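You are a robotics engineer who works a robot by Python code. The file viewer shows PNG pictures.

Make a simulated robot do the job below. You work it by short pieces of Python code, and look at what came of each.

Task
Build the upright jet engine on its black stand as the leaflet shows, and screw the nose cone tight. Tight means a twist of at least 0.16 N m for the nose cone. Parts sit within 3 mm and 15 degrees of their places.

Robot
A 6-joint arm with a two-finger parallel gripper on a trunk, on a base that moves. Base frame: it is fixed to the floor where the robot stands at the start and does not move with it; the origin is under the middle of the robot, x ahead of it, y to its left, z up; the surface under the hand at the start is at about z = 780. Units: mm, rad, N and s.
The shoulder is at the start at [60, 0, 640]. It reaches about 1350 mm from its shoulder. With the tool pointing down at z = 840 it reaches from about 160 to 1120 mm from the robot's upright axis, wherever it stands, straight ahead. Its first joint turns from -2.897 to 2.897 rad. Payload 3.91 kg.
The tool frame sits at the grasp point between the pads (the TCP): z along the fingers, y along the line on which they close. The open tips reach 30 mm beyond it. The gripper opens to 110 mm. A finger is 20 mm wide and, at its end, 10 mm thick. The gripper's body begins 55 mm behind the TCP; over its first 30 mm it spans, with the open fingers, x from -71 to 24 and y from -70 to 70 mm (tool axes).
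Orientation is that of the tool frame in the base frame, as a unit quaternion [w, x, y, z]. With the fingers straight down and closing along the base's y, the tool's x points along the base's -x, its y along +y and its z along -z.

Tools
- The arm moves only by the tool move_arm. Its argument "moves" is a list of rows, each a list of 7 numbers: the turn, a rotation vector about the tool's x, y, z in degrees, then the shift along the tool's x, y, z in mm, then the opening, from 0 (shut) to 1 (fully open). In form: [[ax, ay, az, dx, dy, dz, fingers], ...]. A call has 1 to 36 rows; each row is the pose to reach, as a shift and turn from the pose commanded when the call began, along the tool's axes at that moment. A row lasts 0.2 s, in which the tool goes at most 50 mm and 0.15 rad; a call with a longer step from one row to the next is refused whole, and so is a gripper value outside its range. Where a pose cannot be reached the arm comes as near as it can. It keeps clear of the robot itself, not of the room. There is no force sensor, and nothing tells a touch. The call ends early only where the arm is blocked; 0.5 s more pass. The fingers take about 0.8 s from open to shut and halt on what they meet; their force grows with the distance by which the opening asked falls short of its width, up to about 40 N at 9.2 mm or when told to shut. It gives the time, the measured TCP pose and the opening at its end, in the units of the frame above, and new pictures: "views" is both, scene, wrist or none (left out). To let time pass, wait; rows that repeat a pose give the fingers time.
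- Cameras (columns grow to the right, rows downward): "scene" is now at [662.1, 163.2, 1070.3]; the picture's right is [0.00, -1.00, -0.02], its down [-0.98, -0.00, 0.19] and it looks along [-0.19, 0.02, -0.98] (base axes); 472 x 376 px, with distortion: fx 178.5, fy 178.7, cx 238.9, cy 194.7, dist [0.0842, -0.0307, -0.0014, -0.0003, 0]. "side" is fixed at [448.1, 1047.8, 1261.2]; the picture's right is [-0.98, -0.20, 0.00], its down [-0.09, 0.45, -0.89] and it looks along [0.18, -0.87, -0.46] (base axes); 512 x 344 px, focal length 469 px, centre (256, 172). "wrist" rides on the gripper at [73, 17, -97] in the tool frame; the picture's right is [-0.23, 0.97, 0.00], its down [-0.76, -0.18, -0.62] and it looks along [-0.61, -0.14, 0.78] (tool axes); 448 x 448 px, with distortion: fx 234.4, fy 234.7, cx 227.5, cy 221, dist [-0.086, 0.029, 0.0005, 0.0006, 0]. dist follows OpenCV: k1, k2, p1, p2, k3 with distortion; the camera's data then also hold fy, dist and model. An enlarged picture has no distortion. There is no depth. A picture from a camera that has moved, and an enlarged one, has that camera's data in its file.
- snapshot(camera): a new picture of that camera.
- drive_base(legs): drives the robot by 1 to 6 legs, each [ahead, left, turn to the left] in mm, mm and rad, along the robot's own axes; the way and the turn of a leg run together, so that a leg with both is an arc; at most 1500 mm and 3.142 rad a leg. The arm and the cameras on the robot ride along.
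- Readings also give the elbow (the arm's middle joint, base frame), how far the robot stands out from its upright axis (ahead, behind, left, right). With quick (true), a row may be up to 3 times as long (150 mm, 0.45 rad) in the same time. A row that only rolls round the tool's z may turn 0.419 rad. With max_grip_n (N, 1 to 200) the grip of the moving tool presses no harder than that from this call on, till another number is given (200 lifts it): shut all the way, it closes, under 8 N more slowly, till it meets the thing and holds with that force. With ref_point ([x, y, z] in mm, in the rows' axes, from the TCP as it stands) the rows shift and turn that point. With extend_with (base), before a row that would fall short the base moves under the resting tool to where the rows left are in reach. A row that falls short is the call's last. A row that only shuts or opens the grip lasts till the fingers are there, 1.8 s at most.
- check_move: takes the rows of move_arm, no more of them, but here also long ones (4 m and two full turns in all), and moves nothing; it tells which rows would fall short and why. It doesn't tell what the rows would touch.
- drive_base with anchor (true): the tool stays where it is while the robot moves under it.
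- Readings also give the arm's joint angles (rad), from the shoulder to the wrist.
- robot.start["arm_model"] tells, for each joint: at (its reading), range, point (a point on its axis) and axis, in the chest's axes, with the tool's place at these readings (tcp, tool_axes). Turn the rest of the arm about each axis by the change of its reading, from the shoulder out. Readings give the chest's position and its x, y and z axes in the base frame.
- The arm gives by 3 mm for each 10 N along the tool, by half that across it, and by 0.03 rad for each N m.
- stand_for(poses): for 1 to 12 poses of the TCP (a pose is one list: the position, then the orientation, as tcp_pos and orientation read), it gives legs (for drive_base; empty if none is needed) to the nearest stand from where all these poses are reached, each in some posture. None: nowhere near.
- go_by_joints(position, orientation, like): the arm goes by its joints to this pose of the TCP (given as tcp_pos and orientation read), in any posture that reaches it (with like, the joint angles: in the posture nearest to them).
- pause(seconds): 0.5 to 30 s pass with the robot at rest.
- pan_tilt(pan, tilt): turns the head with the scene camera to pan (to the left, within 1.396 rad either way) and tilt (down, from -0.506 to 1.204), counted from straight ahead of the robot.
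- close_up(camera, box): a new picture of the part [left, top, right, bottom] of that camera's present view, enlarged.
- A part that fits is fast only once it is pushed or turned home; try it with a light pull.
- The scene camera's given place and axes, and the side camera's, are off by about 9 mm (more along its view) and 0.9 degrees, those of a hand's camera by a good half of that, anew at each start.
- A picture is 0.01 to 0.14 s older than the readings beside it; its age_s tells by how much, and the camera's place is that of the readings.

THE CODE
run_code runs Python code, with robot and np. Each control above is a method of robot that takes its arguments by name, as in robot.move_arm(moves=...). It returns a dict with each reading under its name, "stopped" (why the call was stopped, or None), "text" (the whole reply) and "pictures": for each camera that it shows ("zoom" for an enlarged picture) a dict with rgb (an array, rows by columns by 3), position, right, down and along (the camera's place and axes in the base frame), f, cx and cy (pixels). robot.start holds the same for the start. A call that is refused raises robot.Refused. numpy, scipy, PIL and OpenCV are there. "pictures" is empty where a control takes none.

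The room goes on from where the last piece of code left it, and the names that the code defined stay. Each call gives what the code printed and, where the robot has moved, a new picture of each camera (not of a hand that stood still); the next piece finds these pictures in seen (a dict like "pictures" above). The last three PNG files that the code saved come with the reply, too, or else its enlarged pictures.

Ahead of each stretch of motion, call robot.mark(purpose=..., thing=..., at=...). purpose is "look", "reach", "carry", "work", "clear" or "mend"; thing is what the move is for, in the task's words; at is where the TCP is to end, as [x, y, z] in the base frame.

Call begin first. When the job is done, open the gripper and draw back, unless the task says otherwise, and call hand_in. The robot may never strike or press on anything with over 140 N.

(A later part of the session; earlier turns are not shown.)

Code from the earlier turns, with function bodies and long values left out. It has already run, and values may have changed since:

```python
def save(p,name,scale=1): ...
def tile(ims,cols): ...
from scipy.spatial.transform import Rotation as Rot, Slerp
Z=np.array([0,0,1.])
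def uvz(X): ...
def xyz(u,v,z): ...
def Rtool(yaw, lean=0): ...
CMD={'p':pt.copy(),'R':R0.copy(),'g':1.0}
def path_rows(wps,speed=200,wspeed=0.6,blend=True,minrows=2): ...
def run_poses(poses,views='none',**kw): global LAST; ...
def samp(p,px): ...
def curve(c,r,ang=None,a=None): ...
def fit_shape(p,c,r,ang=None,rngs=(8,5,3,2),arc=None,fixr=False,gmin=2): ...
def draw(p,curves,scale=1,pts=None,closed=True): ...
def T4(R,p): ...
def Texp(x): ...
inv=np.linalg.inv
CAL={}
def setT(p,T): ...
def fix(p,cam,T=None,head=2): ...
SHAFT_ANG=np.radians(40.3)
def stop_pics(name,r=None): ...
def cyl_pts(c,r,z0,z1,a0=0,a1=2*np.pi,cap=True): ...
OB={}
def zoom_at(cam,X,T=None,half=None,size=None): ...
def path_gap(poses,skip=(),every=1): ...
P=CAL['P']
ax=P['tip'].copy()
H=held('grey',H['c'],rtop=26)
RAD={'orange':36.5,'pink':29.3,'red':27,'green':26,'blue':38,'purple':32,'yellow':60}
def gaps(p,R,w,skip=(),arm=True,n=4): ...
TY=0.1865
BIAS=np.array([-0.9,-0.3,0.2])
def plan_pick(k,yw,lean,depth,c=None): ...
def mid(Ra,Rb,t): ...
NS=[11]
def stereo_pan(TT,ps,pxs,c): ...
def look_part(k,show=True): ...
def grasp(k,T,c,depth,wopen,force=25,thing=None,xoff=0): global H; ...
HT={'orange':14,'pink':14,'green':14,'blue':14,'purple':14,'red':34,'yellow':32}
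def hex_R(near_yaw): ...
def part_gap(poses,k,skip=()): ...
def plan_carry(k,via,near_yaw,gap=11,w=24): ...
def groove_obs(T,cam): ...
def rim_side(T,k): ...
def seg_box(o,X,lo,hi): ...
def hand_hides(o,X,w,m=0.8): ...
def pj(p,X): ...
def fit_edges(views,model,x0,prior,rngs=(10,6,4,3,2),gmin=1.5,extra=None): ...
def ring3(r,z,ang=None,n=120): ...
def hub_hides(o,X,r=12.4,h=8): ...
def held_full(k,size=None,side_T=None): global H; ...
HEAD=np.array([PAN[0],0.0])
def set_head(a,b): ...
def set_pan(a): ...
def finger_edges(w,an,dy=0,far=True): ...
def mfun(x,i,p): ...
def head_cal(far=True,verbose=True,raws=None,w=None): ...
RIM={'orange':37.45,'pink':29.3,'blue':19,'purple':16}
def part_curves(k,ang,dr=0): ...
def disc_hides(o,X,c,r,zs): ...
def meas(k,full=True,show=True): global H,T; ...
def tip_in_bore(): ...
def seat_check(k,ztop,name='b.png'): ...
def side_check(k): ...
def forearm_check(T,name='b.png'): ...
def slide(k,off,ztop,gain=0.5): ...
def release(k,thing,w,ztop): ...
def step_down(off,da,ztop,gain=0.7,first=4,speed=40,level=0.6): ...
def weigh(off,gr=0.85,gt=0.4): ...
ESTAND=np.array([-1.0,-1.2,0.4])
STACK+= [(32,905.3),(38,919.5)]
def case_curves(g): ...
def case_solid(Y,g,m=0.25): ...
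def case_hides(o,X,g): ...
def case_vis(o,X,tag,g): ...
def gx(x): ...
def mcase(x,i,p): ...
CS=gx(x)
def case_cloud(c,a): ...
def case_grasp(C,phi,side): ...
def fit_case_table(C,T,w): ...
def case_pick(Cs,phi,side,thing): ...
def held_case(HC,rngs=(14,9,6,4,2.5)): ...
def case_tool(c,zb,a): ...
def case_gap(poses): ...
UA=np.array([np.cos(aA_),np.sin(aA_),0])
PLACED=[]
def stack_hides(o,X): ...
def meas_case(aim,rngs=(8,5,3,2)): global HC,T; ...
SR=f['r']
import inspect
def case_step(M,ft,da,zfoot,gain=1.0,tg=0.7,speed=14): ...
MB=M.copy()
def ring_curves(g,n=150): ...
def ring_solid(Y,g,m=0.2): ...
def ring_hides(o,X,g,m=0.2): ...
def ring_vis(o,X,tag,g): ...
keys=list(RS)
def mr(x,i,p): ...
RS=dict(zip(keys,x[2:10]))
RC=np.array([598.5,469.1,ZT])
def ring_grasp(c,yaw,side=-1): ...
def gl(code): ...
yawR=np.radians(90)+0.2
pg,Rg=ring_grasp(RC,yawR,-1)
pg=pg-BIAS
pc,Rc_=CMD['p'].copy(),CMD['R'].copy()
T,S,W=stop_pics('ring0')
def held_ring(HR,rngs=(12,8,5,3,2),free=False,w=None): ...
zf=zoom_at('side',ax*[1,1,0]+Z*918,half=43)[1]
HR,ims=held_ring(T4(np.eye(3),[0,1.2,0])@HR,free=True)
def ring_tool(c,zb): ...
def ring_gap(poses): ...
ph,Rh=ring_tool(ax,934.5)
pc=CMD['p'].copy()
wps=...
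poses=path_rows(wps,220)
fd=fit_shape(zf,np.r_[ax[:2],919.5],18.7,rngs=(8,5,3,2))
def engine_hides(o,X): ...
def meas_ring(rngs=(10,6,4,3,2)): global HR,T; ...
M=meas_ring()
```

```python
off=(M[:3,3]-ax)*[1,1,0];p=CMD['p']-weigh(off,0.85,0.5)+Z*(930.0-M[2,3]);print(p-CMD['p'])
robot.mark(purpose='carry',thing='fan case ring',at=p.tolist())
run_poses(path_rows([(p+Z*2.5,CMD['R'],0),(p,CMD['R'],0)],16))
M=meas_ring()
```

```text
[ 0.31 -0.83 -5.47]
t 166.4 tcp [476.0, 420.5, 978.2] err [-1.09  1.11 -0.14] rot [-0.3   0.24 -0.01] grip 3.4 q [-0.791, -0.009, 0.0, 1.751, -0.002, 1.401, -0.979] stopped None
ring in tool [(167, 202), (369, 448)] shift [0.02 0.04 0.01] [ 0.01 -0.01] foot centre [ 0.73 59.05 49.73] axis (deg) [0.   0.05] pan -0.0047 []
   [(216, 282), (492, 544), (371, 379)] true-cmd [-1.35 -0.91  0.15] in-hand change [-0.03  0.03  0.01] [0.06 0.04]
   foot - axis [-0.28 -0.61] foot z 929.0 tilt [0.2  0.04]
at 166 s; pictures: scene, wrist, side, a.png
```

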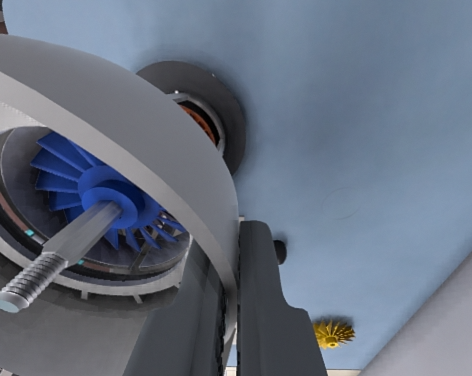

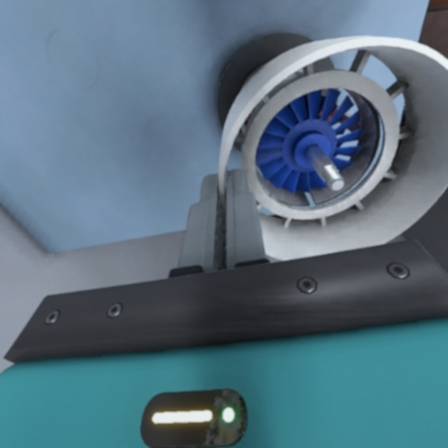

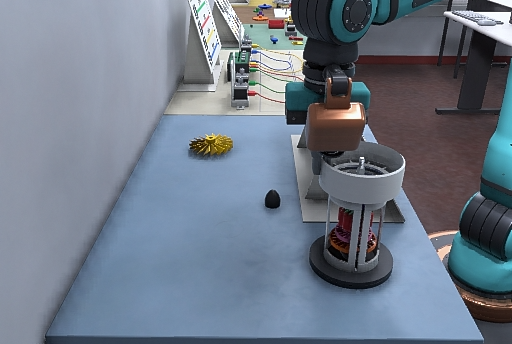

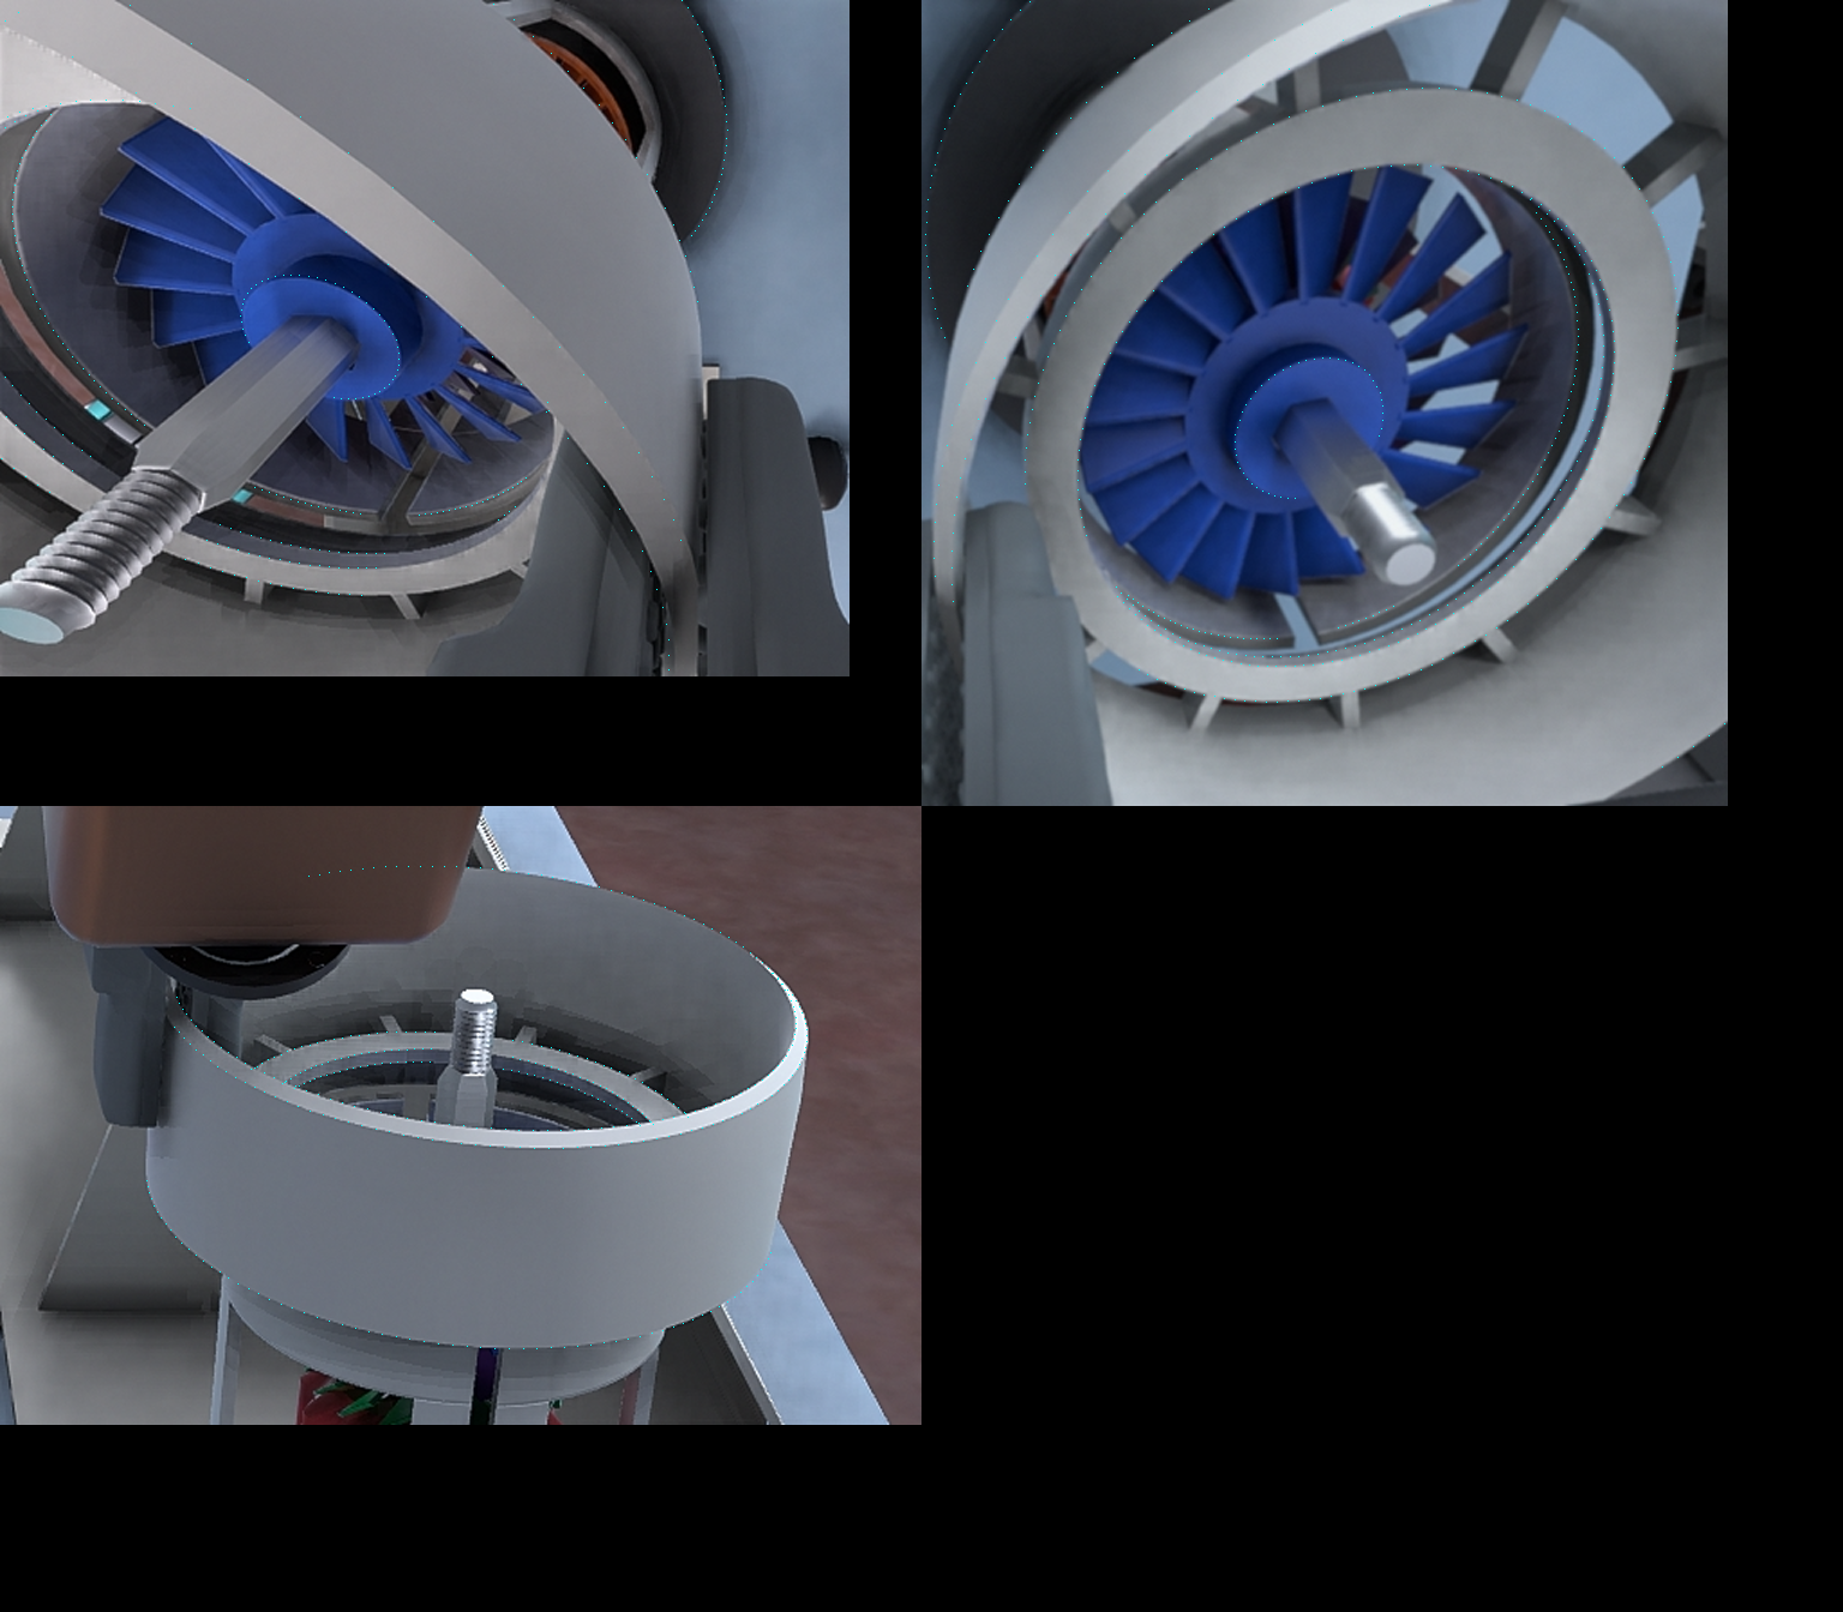

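```python
off=(M[:3,3]-ax)*[1,1,0];p=CMD['p']-weigh(off,0.7,0.0)+Z*(920.3-M[2,3]);print(p-CMD['p'])
robot.mark(purpose='carry',thing='fan case ring',at=p.tolist())
run_poses(path_rows([(p+Z*7.5,CMD['R'],0),(p,CMD['R'],0)],15))
M=meas_ring()
```

```text
[ 0.3   0.34 -8.71]
t 167.7 tcp [476.7, 419.1, 970.6] err [-0.68 -0.63  0.97] rot [-0.22  0.33 -0.1 ] grip 3.4 q [-0.789, -0.007, 0.0, 1.763, 0.0, 1.386, -0.981] stopped None
ring in tool [(143, 186), (341, 396)] shift [0.   0.08 0.07] [0.02 0.02] foot centre [ 0.65 59.03 49.66] axis (deg) [0.02 0.04] pan -0.0050 []
   [(176, 225), (403, 447), (360, 381)] true-cmd [-0.51 -1.59  0.43] in-hand change [-0.04 -0.01 -0.01] [0.02 0.06]
   foot - axis [ 0.82 -0.7 ] foot z 920.6 tilt [ 0.24 -0.06]
at 168 s; pictures: scene, wrist, side, a.png
```

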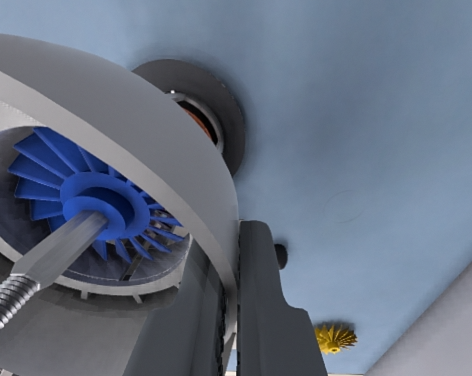

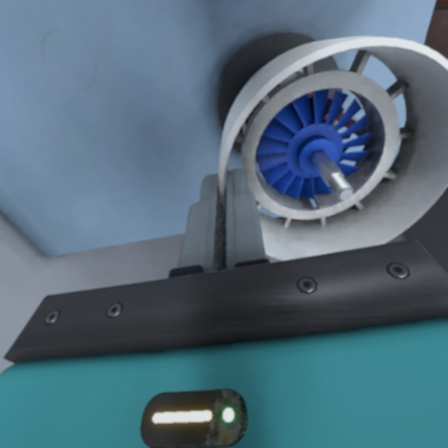

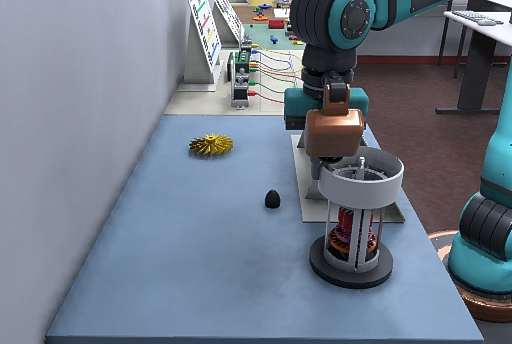

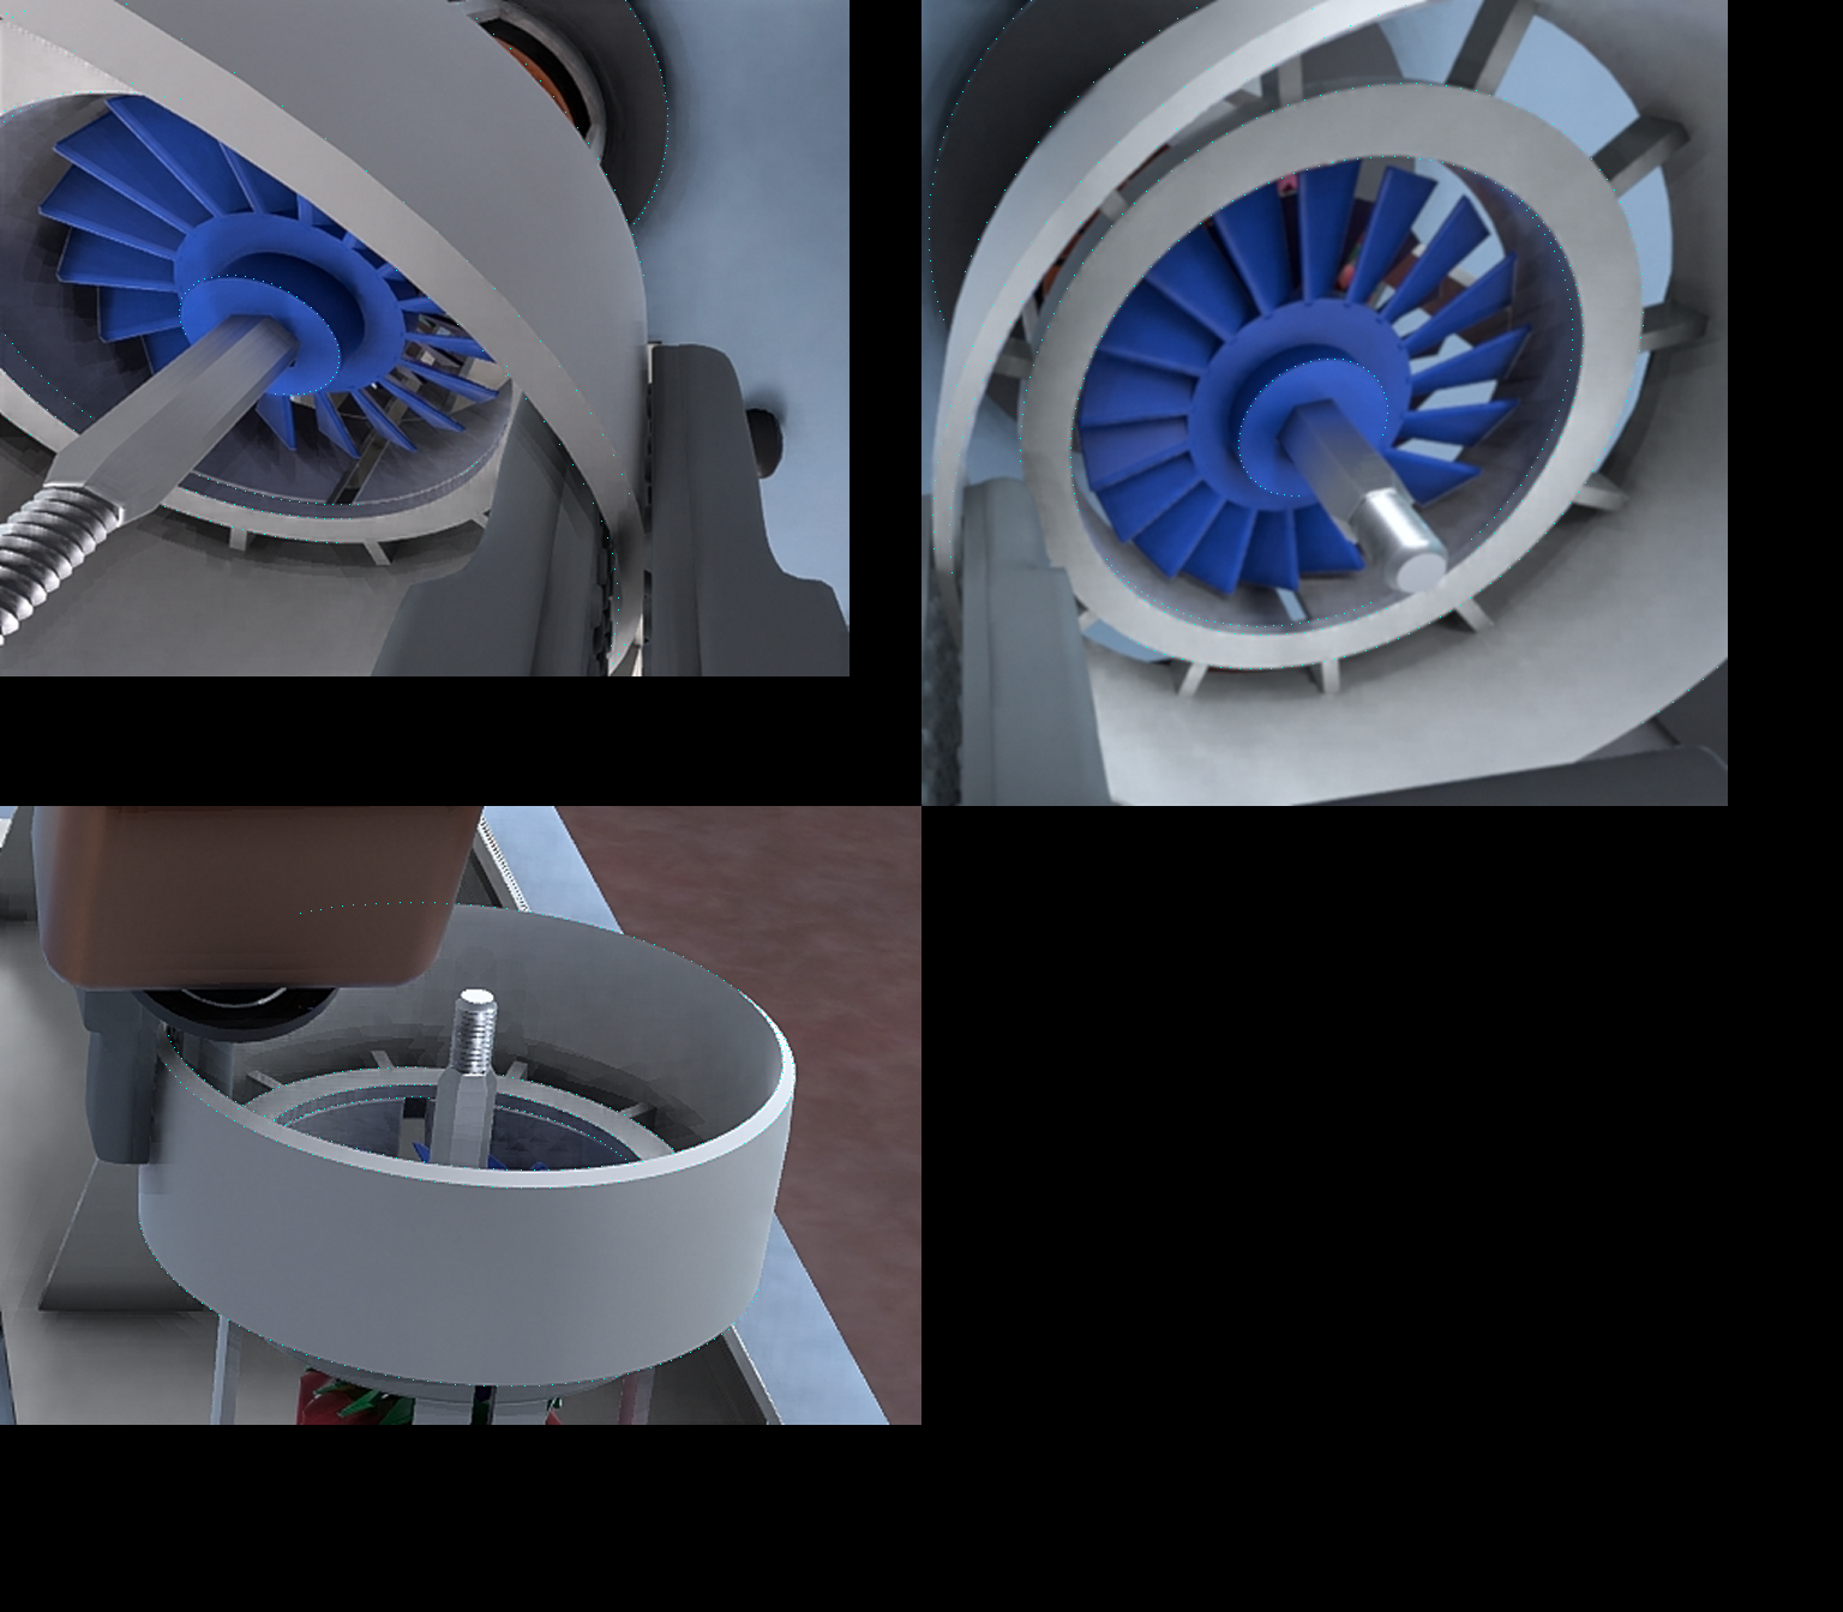

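```python
MR=M.copy()
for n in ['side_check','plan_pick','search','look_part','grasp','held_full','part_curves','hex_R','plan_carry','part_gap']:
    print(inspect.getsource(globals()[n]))
print(P['yellow'],RAD,HT,RIM,STACK,H)
```

```text
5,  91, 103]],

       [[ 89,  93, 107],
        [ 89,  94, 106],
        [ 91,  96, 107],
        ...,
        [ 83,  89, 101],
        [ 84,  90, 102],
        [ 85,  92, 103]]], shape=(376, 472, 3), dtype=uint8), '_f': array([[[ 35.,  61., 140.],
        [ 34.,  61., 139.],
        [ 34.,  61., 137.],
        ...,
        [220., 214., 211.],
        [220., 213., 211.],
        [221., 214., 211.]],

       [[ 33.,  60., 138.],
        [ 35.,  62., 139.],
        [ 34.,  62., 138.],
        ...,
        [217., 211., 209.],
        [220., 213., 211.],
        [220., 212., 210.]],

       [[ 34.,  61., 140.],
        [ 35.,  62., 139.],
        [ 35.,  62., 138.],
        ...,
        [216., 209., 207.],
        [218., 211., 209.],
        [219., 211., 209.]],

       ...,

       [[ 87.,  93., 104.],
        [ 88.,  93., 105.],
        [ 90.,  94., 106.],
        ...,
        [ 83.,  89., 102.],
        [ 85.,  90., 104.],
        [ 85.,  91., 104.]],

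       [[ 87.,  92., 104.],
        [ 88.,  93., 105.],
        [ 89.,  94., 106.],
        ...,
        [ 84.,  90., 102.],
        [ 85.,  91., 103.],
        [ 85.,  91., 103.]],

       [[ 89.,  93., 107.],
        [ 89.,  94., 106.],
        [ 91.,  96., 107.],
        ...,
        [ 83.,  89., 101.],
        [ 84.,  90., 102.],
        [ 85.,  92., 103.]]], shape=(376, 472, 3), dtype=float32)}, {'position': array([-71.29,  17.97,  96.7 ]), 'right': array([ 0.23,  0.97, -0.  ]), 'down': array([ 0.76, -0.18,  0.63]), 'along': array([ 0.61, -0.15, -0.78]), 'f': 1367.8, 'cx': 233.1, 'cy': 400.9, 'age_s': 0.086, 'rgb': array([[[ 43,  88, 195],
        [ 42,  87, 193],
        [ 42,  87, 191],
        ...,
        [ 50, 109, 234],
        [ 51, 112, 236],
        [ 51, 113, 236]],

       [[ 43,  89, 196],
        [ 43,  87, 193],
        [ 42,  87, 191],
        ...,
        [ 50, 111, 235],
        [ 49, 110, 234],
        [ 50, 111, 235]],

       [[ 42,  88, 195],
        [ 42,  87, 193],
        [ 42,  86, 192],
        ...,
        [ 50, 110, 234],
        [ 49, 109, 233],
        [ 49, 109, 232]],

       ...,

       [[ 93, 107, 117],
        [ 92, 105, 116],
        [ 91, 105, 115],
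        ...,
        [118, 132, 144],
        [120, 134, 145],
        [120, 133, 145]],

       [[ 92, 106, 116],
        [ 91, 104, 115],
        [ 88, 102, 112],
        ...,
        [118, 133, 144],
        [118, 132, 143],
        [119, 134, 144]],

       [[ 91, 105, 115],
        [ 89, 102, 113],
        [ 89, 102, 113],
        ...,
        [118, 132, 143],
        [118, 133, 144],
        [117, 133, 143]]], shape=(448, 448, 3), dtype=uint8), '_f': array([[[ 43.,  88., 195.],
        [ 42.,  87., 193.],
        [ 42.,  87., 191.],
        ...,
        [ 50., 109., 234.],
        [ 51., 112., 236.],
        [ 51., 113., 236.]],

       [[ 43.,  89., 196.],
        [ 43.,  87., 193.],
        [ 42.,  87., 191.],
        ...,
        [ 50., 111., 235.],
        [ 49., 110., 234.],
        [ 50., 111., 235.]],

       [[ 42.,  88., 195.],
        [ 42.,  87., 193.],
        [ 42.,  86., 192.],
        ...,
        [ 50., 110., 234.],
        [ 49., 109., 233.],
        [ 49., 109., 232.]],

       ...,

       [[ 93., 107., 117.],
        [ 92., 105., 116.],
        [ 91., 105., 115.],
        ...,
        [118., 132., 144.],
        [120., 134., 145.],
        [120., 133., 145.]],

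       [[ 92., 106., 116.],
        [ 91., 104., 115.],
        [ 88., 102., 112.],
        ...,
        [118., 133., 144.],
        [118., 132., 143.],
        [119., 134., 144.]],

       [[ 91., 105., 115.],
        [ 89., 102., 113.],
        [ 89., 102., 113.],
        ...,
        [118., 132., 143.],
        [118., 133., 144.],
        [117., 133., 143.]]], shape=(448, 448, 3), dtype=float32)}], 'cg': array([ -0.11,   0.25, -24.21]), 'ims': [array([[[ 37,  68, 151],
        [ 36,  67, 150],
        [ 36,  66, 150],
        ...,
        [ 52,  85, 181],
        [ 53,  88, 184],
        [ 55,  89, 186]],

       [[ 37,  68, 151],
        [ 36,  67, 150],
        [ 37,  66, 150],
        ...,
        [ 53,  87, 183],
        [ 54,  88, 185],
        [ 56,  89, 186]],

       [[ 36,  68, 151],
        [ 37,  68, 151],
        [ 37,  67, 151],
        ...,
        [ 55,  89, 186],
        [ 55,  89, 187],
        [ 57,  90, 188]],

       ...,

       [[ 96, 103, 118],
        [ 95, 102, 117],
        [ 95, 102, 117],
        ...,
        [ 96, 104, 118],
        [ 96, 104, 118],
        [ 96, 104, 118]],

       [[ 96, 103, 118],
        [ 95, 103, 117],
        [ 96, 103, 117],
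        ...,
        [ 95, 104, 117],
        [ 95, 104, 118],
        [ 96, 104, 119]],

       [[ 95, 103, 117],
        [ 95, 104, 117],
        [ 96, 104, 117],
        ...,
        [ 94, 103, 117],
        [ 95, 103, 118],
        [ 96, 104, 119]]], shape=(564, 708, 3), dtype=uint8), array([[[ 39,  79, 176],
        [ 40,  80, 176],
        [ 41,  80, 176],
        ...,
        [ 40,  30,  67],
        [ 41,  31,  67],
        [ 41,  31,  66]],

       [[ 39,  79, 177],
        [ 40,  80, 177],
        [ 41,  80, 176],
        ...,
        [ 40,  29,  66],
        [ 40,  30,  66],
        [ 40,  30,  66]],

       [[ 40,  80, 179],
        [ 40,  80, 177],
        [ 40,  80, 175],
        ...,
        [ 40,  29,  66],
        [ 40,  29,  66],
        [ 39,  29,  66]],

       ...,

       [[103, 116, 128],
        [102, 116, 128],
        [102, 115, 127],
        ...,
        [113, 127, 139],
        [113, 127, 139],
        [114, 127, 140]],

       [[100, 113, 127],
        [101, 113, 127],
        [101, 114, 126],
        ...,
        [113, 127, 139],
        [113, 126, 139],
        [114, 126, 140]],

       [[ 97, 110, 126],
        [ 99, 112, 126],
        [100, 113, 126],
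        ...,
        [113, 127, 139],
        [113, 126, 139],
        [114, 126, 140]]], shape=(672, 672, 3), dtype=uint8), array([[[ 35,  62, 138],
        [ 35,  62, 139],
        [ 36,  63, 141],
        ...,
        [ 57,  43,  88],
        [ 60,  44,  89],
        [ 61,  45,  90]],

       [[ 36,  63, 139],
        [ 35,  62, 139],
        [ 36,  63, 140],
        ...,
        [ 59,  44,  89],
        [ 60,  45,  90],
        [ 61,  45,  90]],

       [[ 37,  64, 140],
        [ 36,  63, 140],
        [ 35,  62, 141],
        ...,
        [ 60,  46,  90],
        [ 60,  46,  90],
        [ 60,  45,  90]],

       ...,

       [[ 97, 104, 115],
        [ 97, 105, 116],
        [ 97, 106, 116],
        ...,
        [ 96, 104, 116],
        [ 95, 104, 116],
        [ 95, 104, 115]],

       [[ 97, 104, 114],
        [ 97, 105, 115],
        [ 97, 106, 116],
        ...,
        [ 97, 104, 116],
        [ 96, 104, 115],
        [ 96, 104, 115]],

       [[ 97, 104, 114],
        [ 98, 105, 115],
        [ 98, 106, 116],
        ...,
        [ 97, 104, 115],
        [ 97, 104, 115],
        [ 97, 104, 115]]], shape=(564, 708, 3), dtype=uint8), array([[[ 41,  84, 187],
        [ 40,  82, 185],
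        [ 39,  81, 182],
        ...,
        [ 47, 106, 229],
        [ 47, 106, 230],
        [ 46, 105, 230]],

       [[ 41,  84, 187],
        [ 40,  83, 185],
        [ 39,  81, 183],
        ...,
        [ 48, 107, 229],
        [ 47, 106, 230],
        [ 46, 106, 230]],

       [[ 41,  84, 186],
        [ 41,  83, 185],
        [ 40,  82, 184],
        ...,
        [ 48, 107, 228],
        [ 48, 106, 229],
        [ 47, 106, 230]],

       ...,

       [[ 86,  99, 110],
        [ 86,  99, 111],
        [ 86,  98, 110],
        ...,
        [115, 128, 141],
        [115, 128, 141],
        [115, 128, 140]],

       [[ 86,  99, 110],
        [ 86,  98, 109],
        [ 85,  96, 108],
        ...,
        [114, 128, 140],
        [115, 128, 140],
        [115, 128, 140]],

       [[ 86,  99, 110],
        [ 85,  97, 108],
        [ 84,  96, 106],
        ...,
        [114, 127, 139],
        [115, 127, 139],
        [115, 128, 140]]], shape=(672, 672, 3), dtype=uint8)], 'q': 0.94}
at 168 s; pictures: none, as the robot has not moved
```

```python
side_check('yellow')
OB['ring']=cyl_pts(ax,60.3,920.6,964.6,cap=False)
for l in (0,-0.1,-0.15):
  for yw in (20.1,80.1,140.1):
    p,R=plan_pick('yellow',yw-np.degrees(TY),l,10);print(l,yw,gaps(p,R,34,skip=('yellow',),n=3))
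zs=zoom_at('side',P['yellow']-Z*14,half=43)[1]
save(draw(zs,[curve(P['yellow'],12),curve(P['yellow']-Z*12,57),curve(P['yellow']-Z*12,16)],2),'a.png')
print(uvz(P['yellow']))
```

```text
yellow side check: moved [ 0.03 -0.02  0.  ] q 0.91 20.803527413922037
0 20.1 {'leaflet/forearm': 45.5, 'wall/head': 63.0, 'wall/wrist': 105.7}
0 80.1 {'leaflet/forearm': 45.5, 'wall/body': 97.7, 'wall/head': 99.6}
0 140.1 {'leaflet/forearm': 45.5, 'wall/body': 102.3, 'wall/wrist': 105.7}
-0.1 20.1 {'leaflet/forearm': 50.4, 'wall/head': 52.0, 'wall/wrist': 82.5}
-0.1 80.1 {'leaflet/forearm': 47.0, 'wall/body': 93.0, 'wall/head': 95.7}
-0.1 140.1 {'leaflet/forearm': 40.9, 'wall/body': 107.8, 'wall/wrist': 120.6}
-0.15 20.1 {'wall/head': 47.0, 'leaflet/forearm': 52.1, 'wall/wrist': 71.0}
-0.15 80.1 {'leaflet/forearm': 47.3, 'wall/body': 90.7, 'wall/wrist': 93.3}
-0.15 140.1 {'leaflet/forearm': 38.0, 'wall/body': 110.6, 'wall/wrist': 128.0}
[ 758.03 -133.41  811.58]
at 168 s; pictures: a.png
```

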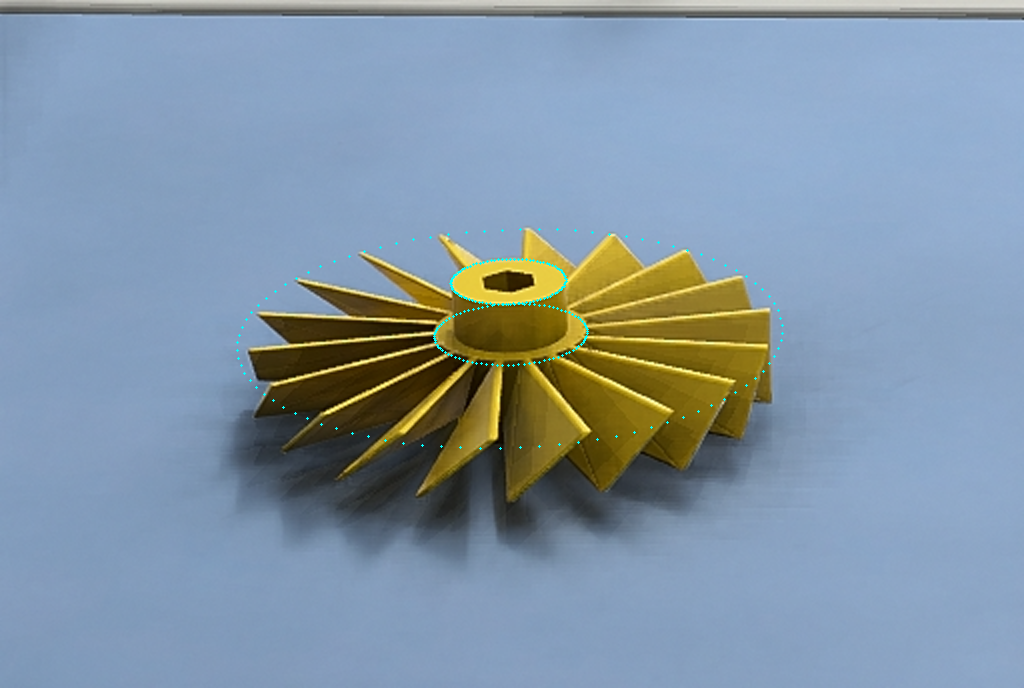

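```python
RAD['yellow']=56
_pc=part_curves
def part_curves(k,ang,dr=0):
    if k!='yellow': return _pc(k,ang,dr)
    L=[ring3(5.24,0,ang),ring3(11.97,0),ring3(16+dr,-12)]
    return np.vstack([l[0] for l in L]),np.vstack([l[1] for l in L])
_hh=hub_hides
def hub_hides(o,X,r=12.4,h=None): return _hh(o,X,r,h or max(8,-X[:,2].min()))
pg,Rg=plan_pick('yellow',80.4-np.degrees(TY),0,10);hov=pg+Z*18-BIAS
pc,Rc_=CMD['p'].copy(),CMD['R'].copy()
wps=[(pc+Z*48,Rc_,18/110,130),(xyz(650,240,1025),mid(Rc_,Rg,.3),30/110),(xyz(745,-60,960),mid(Rc_,Rg,.9),34/110),(hov+Z*35,Rg,34/110),(hov,Rg,34/110,90)]
CMD['g']=14/110;poses=path_rows(wps,220);CMD['g']=0
gp=path_gap(poses);print(len(poses),gp)
assert all(v[0]>4 for k,v in gp)
robot.mark(purpose='clear',thing='fan case ring',at=(pc+Z*48).tolist())
run_poses([(pc,Rc_,14/110)])
robot.mark(purpose='reach',thing='yellow fan',at=hov.tolist())
run_poses(poses)
head_cal();T,c,ang,ql=look_part('yellow')
def ring_side():
    zs=zoom_at('side',np.r_[ax[:2],945],half=56)[1];samp(zs,np.zeros((1,2)));X,Tg,tag=ring_curves(RS)
    def m(x,i,p):
        M=T4(Rot.from_rotvec([x[3],x[4],0]).as_matrix(),np.r_[ax[:2],920.5]+x[:3]);Xw=X@M[:3,:3].T+M[:3,3]
        return Xw,Tg@M[:3,:3].T,None if p is None else ring_vis((inv(M)@np.r_[p['position'],1])[:3],X,tag,RS)&np.isin(tag,RTAGS)&~disc_hides(p['position'],Xw,ax,6.5,np.arange(928,972,2.))
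    x,info,ims=fit_edges([lambda x:zs],m,np.zeros(5),[1,.5,1,.02,.02],rngs=(8,5,3,2));print('ring off',x[:3],'tilt',np.degrees(x[3:]),info);save(ims[0],'b.png',1.3);return x
RTAGS=['ti','to','ci','co','bo'];ring_side()
```

```text
19 [('ring/finger', (5.7, 0)), ('yellow/finger', (8.9, 18)), ('A/finger', (17.7, 0)), ('stack/finger', (27.5, 0)), ('shaft/finger', (27.8, 0))]
t 168.3 tcp [475.9, 419.0, 970.3] err [-1.48 -0.73  0.67] rot [-0.37  0.16 -0.01] grip 14.4 q [-0.791, -0.007, 0.0, 1.765, -0.002, 1.388, -0.981] stopped None
t 173.2 tcp [769.3, 18.5, 849.6] err [-1.03 -1.65  0.22] rot [-0.09 -0.07 -0.06] grip 33.6 q [-0.026, 0.225, 0.0, 1.707, 0.002, 1.206, -1.377] stopped None
head pan -0.0070 tilt 0.0007 dy 0.23 [(22, 24), (40, 40)]
yellow q [1.0, 1.0] r [5.25, 5.25] ang [20.5, 20.3] pan -0.0067
  seen - model [0.19 0.16 0.04] in tool [-0.95  0.33 37.48]
ring off [ 0.83 -0.05  0.03] tilt [0.08 0.03] [(372, 397)]
at 173 s; pictures: scene, wrist, side, a.png, b.png
```

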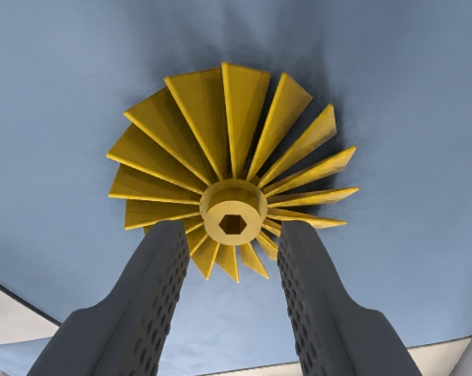

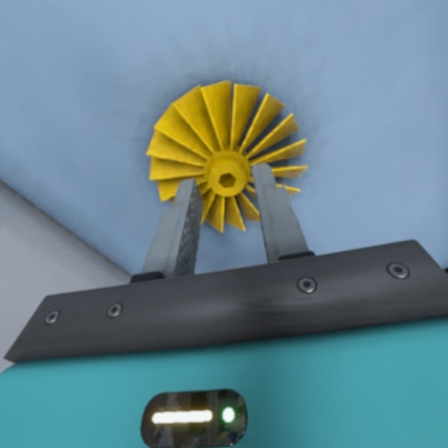

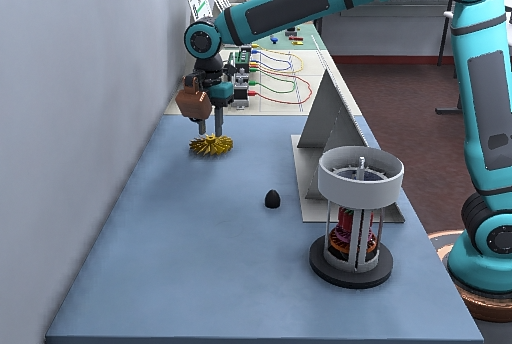

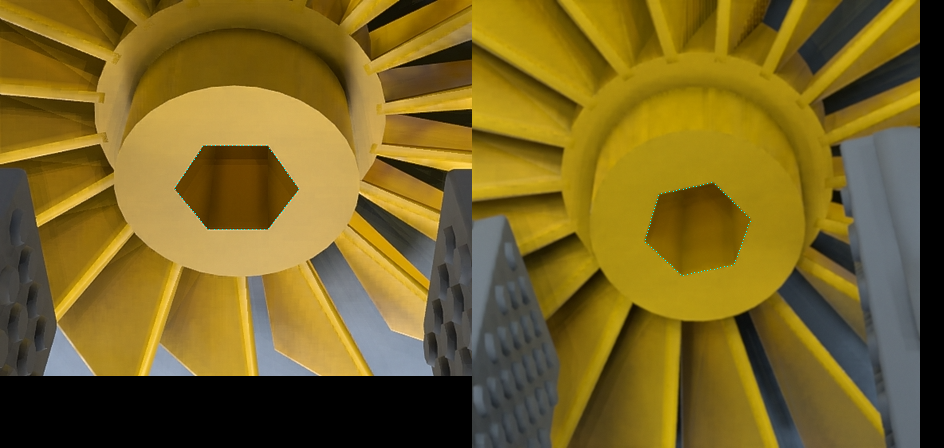

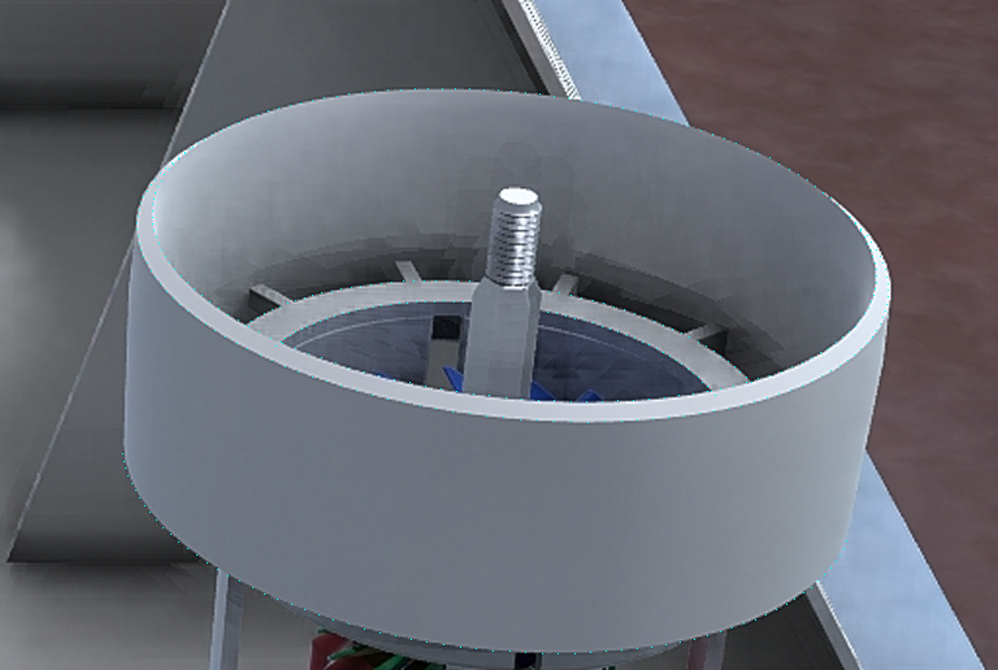

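```python
RINGC=np.r_[ax[:2]+[0.83,-0.05],920.5]
grasp('yellow',T,c,10,34,thing='yellow fan')
head_cal(far=False);held_full('yellow',size=19);save(tile(H['ims'],2),'a.png')
poses,ph=plan_carry('yellow',[(xyz(730,-20,950),.1),(xyz(665,215,1040),.7),(xyz(570,308,1062),1.)],np.radians(100),gap=9)
for p,R,g in poses: print(np.round(uvz(p+R@H['c']-Z*32)),end=' ')
print(np.degrees(np.arctan2(-poses[-1][1][1,0],-poses[-1][1][0,0])))
```

```text
t 175.6 tcp [770.7, 21.1, 832.2] err [ 0.54 -0.04  0.31] rot [ 0.    0.   -0.06] grip 19.9 q [-0.028, 0.234, 0.0, 1.728, 0.002, 1.178, -1.375] stopped None
yellow q [1.0, 1.0] r [5.25, 5.26] ang [0.3, 0.1] pan -0.0074
  in tool [ 1.13 -0.05 19.72]
head pan -0.0074 tilt 0.0003 dy 0.00 [(2, 19), (20, 20)]
yellow fit [(203, 222), (203, 213)] c [ 1.12 -0.07 19.81] axis in tool [ 0.04 -0.28] axis in world (deg) [ 0.27 -0.09] ang 0.1 pan -0.0073 dr -0.56
22 [('shaft/finger', (30.4, 21)), ('leaflet/forearm', (49.1, 0)), ('ring/finger', (50.7, 21)), ('stack/finger', (74.5, 21)), ('A/finger', (74.9, 21))] [('shaft', (9.2, 21)), ('ring', (15.7, 21)), ('A', (52.2, 21)), ('B', (52.5, 21))]
[ 759. -133.  786.] [ 758. -131.  802.] [ 754. -117.  825.] [747. -87. 849.] [738. -53. 874.] [729. -18. 896.] [718.  20. 914.] [708.  59. 929.] [697.  98. 944.] [686. 137. 959.] [675. 176. 974.] [659. 212. 986.] [634. 244. 995.] [ 604.  274. 1002.] [ 574.  297. 1008.] [ 547.  309. 1010.] [ 522.  313. 1010.] [ 502.  315. 1008.] [ 492.  316. 1001.] [492. 316. 991.] [492. 316. 983.] [492. 316. 980.] 100.18667806432416
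at 176 s; pictures: scene, wrist, side, a.png
```

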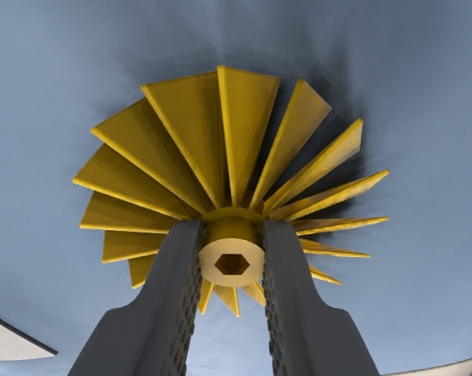

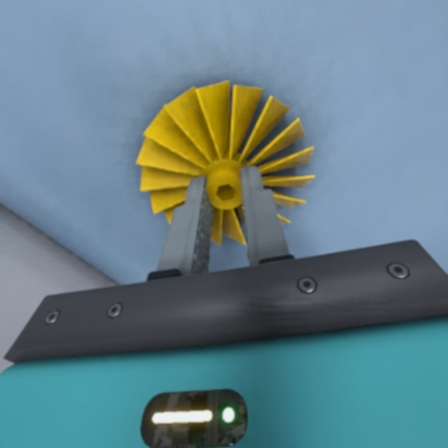

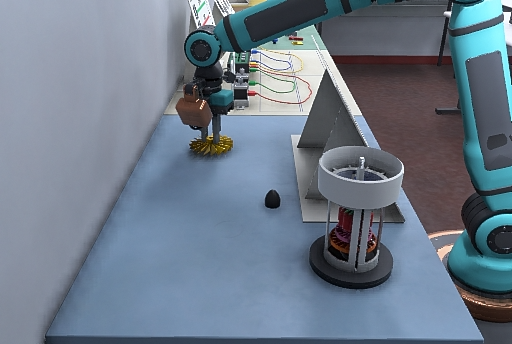

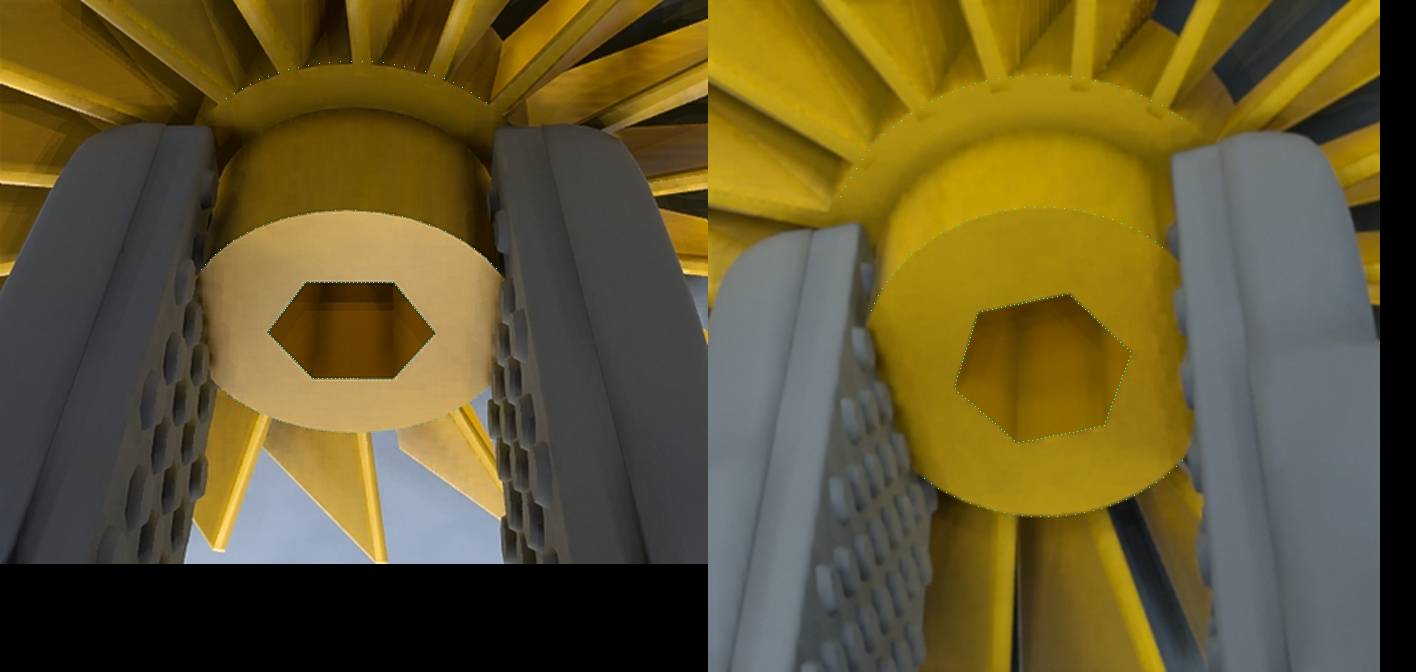

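```python
def part_curves(k,ang,dr=0):
    if k!='yellow': return _pc(k,ang,dr)
    L=[ring3(5.24,0,ang),ring3(11.97,0),ring3(15.45+dr,-12)]
    return np.vstack([l[0] for l in L]),np.vstack([l[1] for l in L])
robot.mark(purpose='carry',thing='yellow fan',at=ph.tolist())
run_poses(poses)
def meas_fan(rngs=(9,6,4,3,2)):
    global T,H
    k='yellow';tag_=str(NS[0]);NS[0]+=1
    T0,S,W=stop_pics(tag_);head_cal(far=False,verbose=False);held_full(k,size=19)
    w=LAST['grip_width']+2;cw=(T0@np.r_[H['c'],1])[:3]
    raws=[zoom_at(cam,np.r_[ax[:2],900],T0,size=85)[0] for cam in('scene','wrist')]+[zoom_at('side',np.r_[ax[:2],(cw[2]+945)/2],half=56)[0]]
    for r_ in raws: samp(r_,np.zeros((1,2)))
    Xr,Tr,tg=ring_curves(RS,n=240);kp=np.isin(tg,['ti','to']);Xr,Tr,tg=Xr[kp],Tr[kp],tg[kp]
    Xo,To=ring3(SR,0,n=240);Xo=Xo+P['stand'];Xp,Tp=part_curves(k,H['ang'])
    def model(x,i,p):
        Tt=T0@Texp(x[:6]);rc=RINGC+x[6:9];Xt=Xp@H['G'].T+H['c'];Xf=Xt@Tt[:3,:3].T+Tt[:3,3]
        A=np.vstack([Xr+rc,Xo,Xf]);Tn=np.vstack([Tr,To,Tp@H['G'].T@Tt[:3,:3].T]);vis=None
        if p is not None:
            o=p['position'];Ti=inv(Tt);ot=(Ti@np.r_[o,1])[:3]
            v1=ring_vis(o-rc,Xr,tg,RS)&~disc_hides(o,Xr+rc,cw,56.5,cw[2]-np.array([12,18,27]))&~disc_hides(o,Xr+rc,ax,6,np.arange(950,972,2.))
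            v2=~disc_hides(o,Xo,cw,56.5,cw[2]-np.array([12,27]))&~disc_hides(o,Xo,rc,62.5,[920,940,964])&~disc_hides(o,Xo,ax,46,np.arange(795,925,10.))&(i<2)
            v3=~hub_hides((ot-H['c'])@H['G'],Xp)&(i==2)&~ring_hides(o-rc,Xf-rc,RS)
            vis=np.r_[v1,v2,v3]&~hand_hides(ot,A@Ti[:3,:3].T+Ti[:3,3],w)
            if i==2: vis&=~seg_box(ot,A@Ti[:3,:3].T+Ti[:3,3],np.array([-108,-42,-140.]),np.array([-45,42,-24.]))
        return A,Tn,vis
    views=[lambda x:fix(raws[0],'scene',T0@Texp(x[:6])),lambda x:fix(raws[1],'wrist',T0@Texp(x[:6])),lambda x:fix(raws[2],'side')]
    x,info,ims=fit_edges(views,model,np.zeros(9),[.8,.8,.8,.002,.002,.002,.15,.5,.3],rngs=rngs,gmin=0.8)
    T=T0@Texp(x[:6]);off=(T@np.r_[H['c'],1])[:3]-ax
    ex=T[:3,:3]@H['G'][:,0];da=(np.arctan2(ex[1],ex[0])+H['ang']-SHAFT_ANG+np.pi/6)%(np.pi/3)-np.pi/6
    up=T[:3,:3]@H['G'][:,2]
    print('  ',info,'true-cmd',T[:3,3]-CMD['p'],'vs readings',T[:3,3]-T0[:3,3],'ring',x[6:9])
    print('   bore top - tip',off,'bore foot - axis',(off-32*up)[:2],'hex error %.1f deg'%np.degrees(da),'tilt',np.degrees(up[:2]))
    save(tile(ims+H['ims'][:1],2),'a.png',1.2);return off,da
off,da=meas_fan()
```

```text
t 180.8 tcp [418.0, 409.3, 1033.1] err [-0.82  0.51  1.08] rot [ 0.15  0.18 -0.21] grip 19.9 q [-0.853, -0.091, 0.0, 1.737, 0.003, 1.496, -0.894] stopped None
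yellow fit [(216, 223), (189, 208)] c [ 1.06 -0.08 19.86] axis in tool [ 0.19 -0.39] axis in world (deg) [ 0.42 -0.12] ang 0.1 pan -0.0090 dr -0.18
   [(0, 0), (208, 215), (349, 381)] true-cmd [-1.07  0.11  0.83] vs readings [ 0.3  -0.26  0.67] ring [ 0.02 -0.1   0.06]
   bore top - tip [-0.18  1.39 41.37] bore foot - axis [-0.58  1.47] hex error -0.1 deg tilt [ 0.73 -0.14]
at 181 s; pictures: scene, wrist, side, a.png
```

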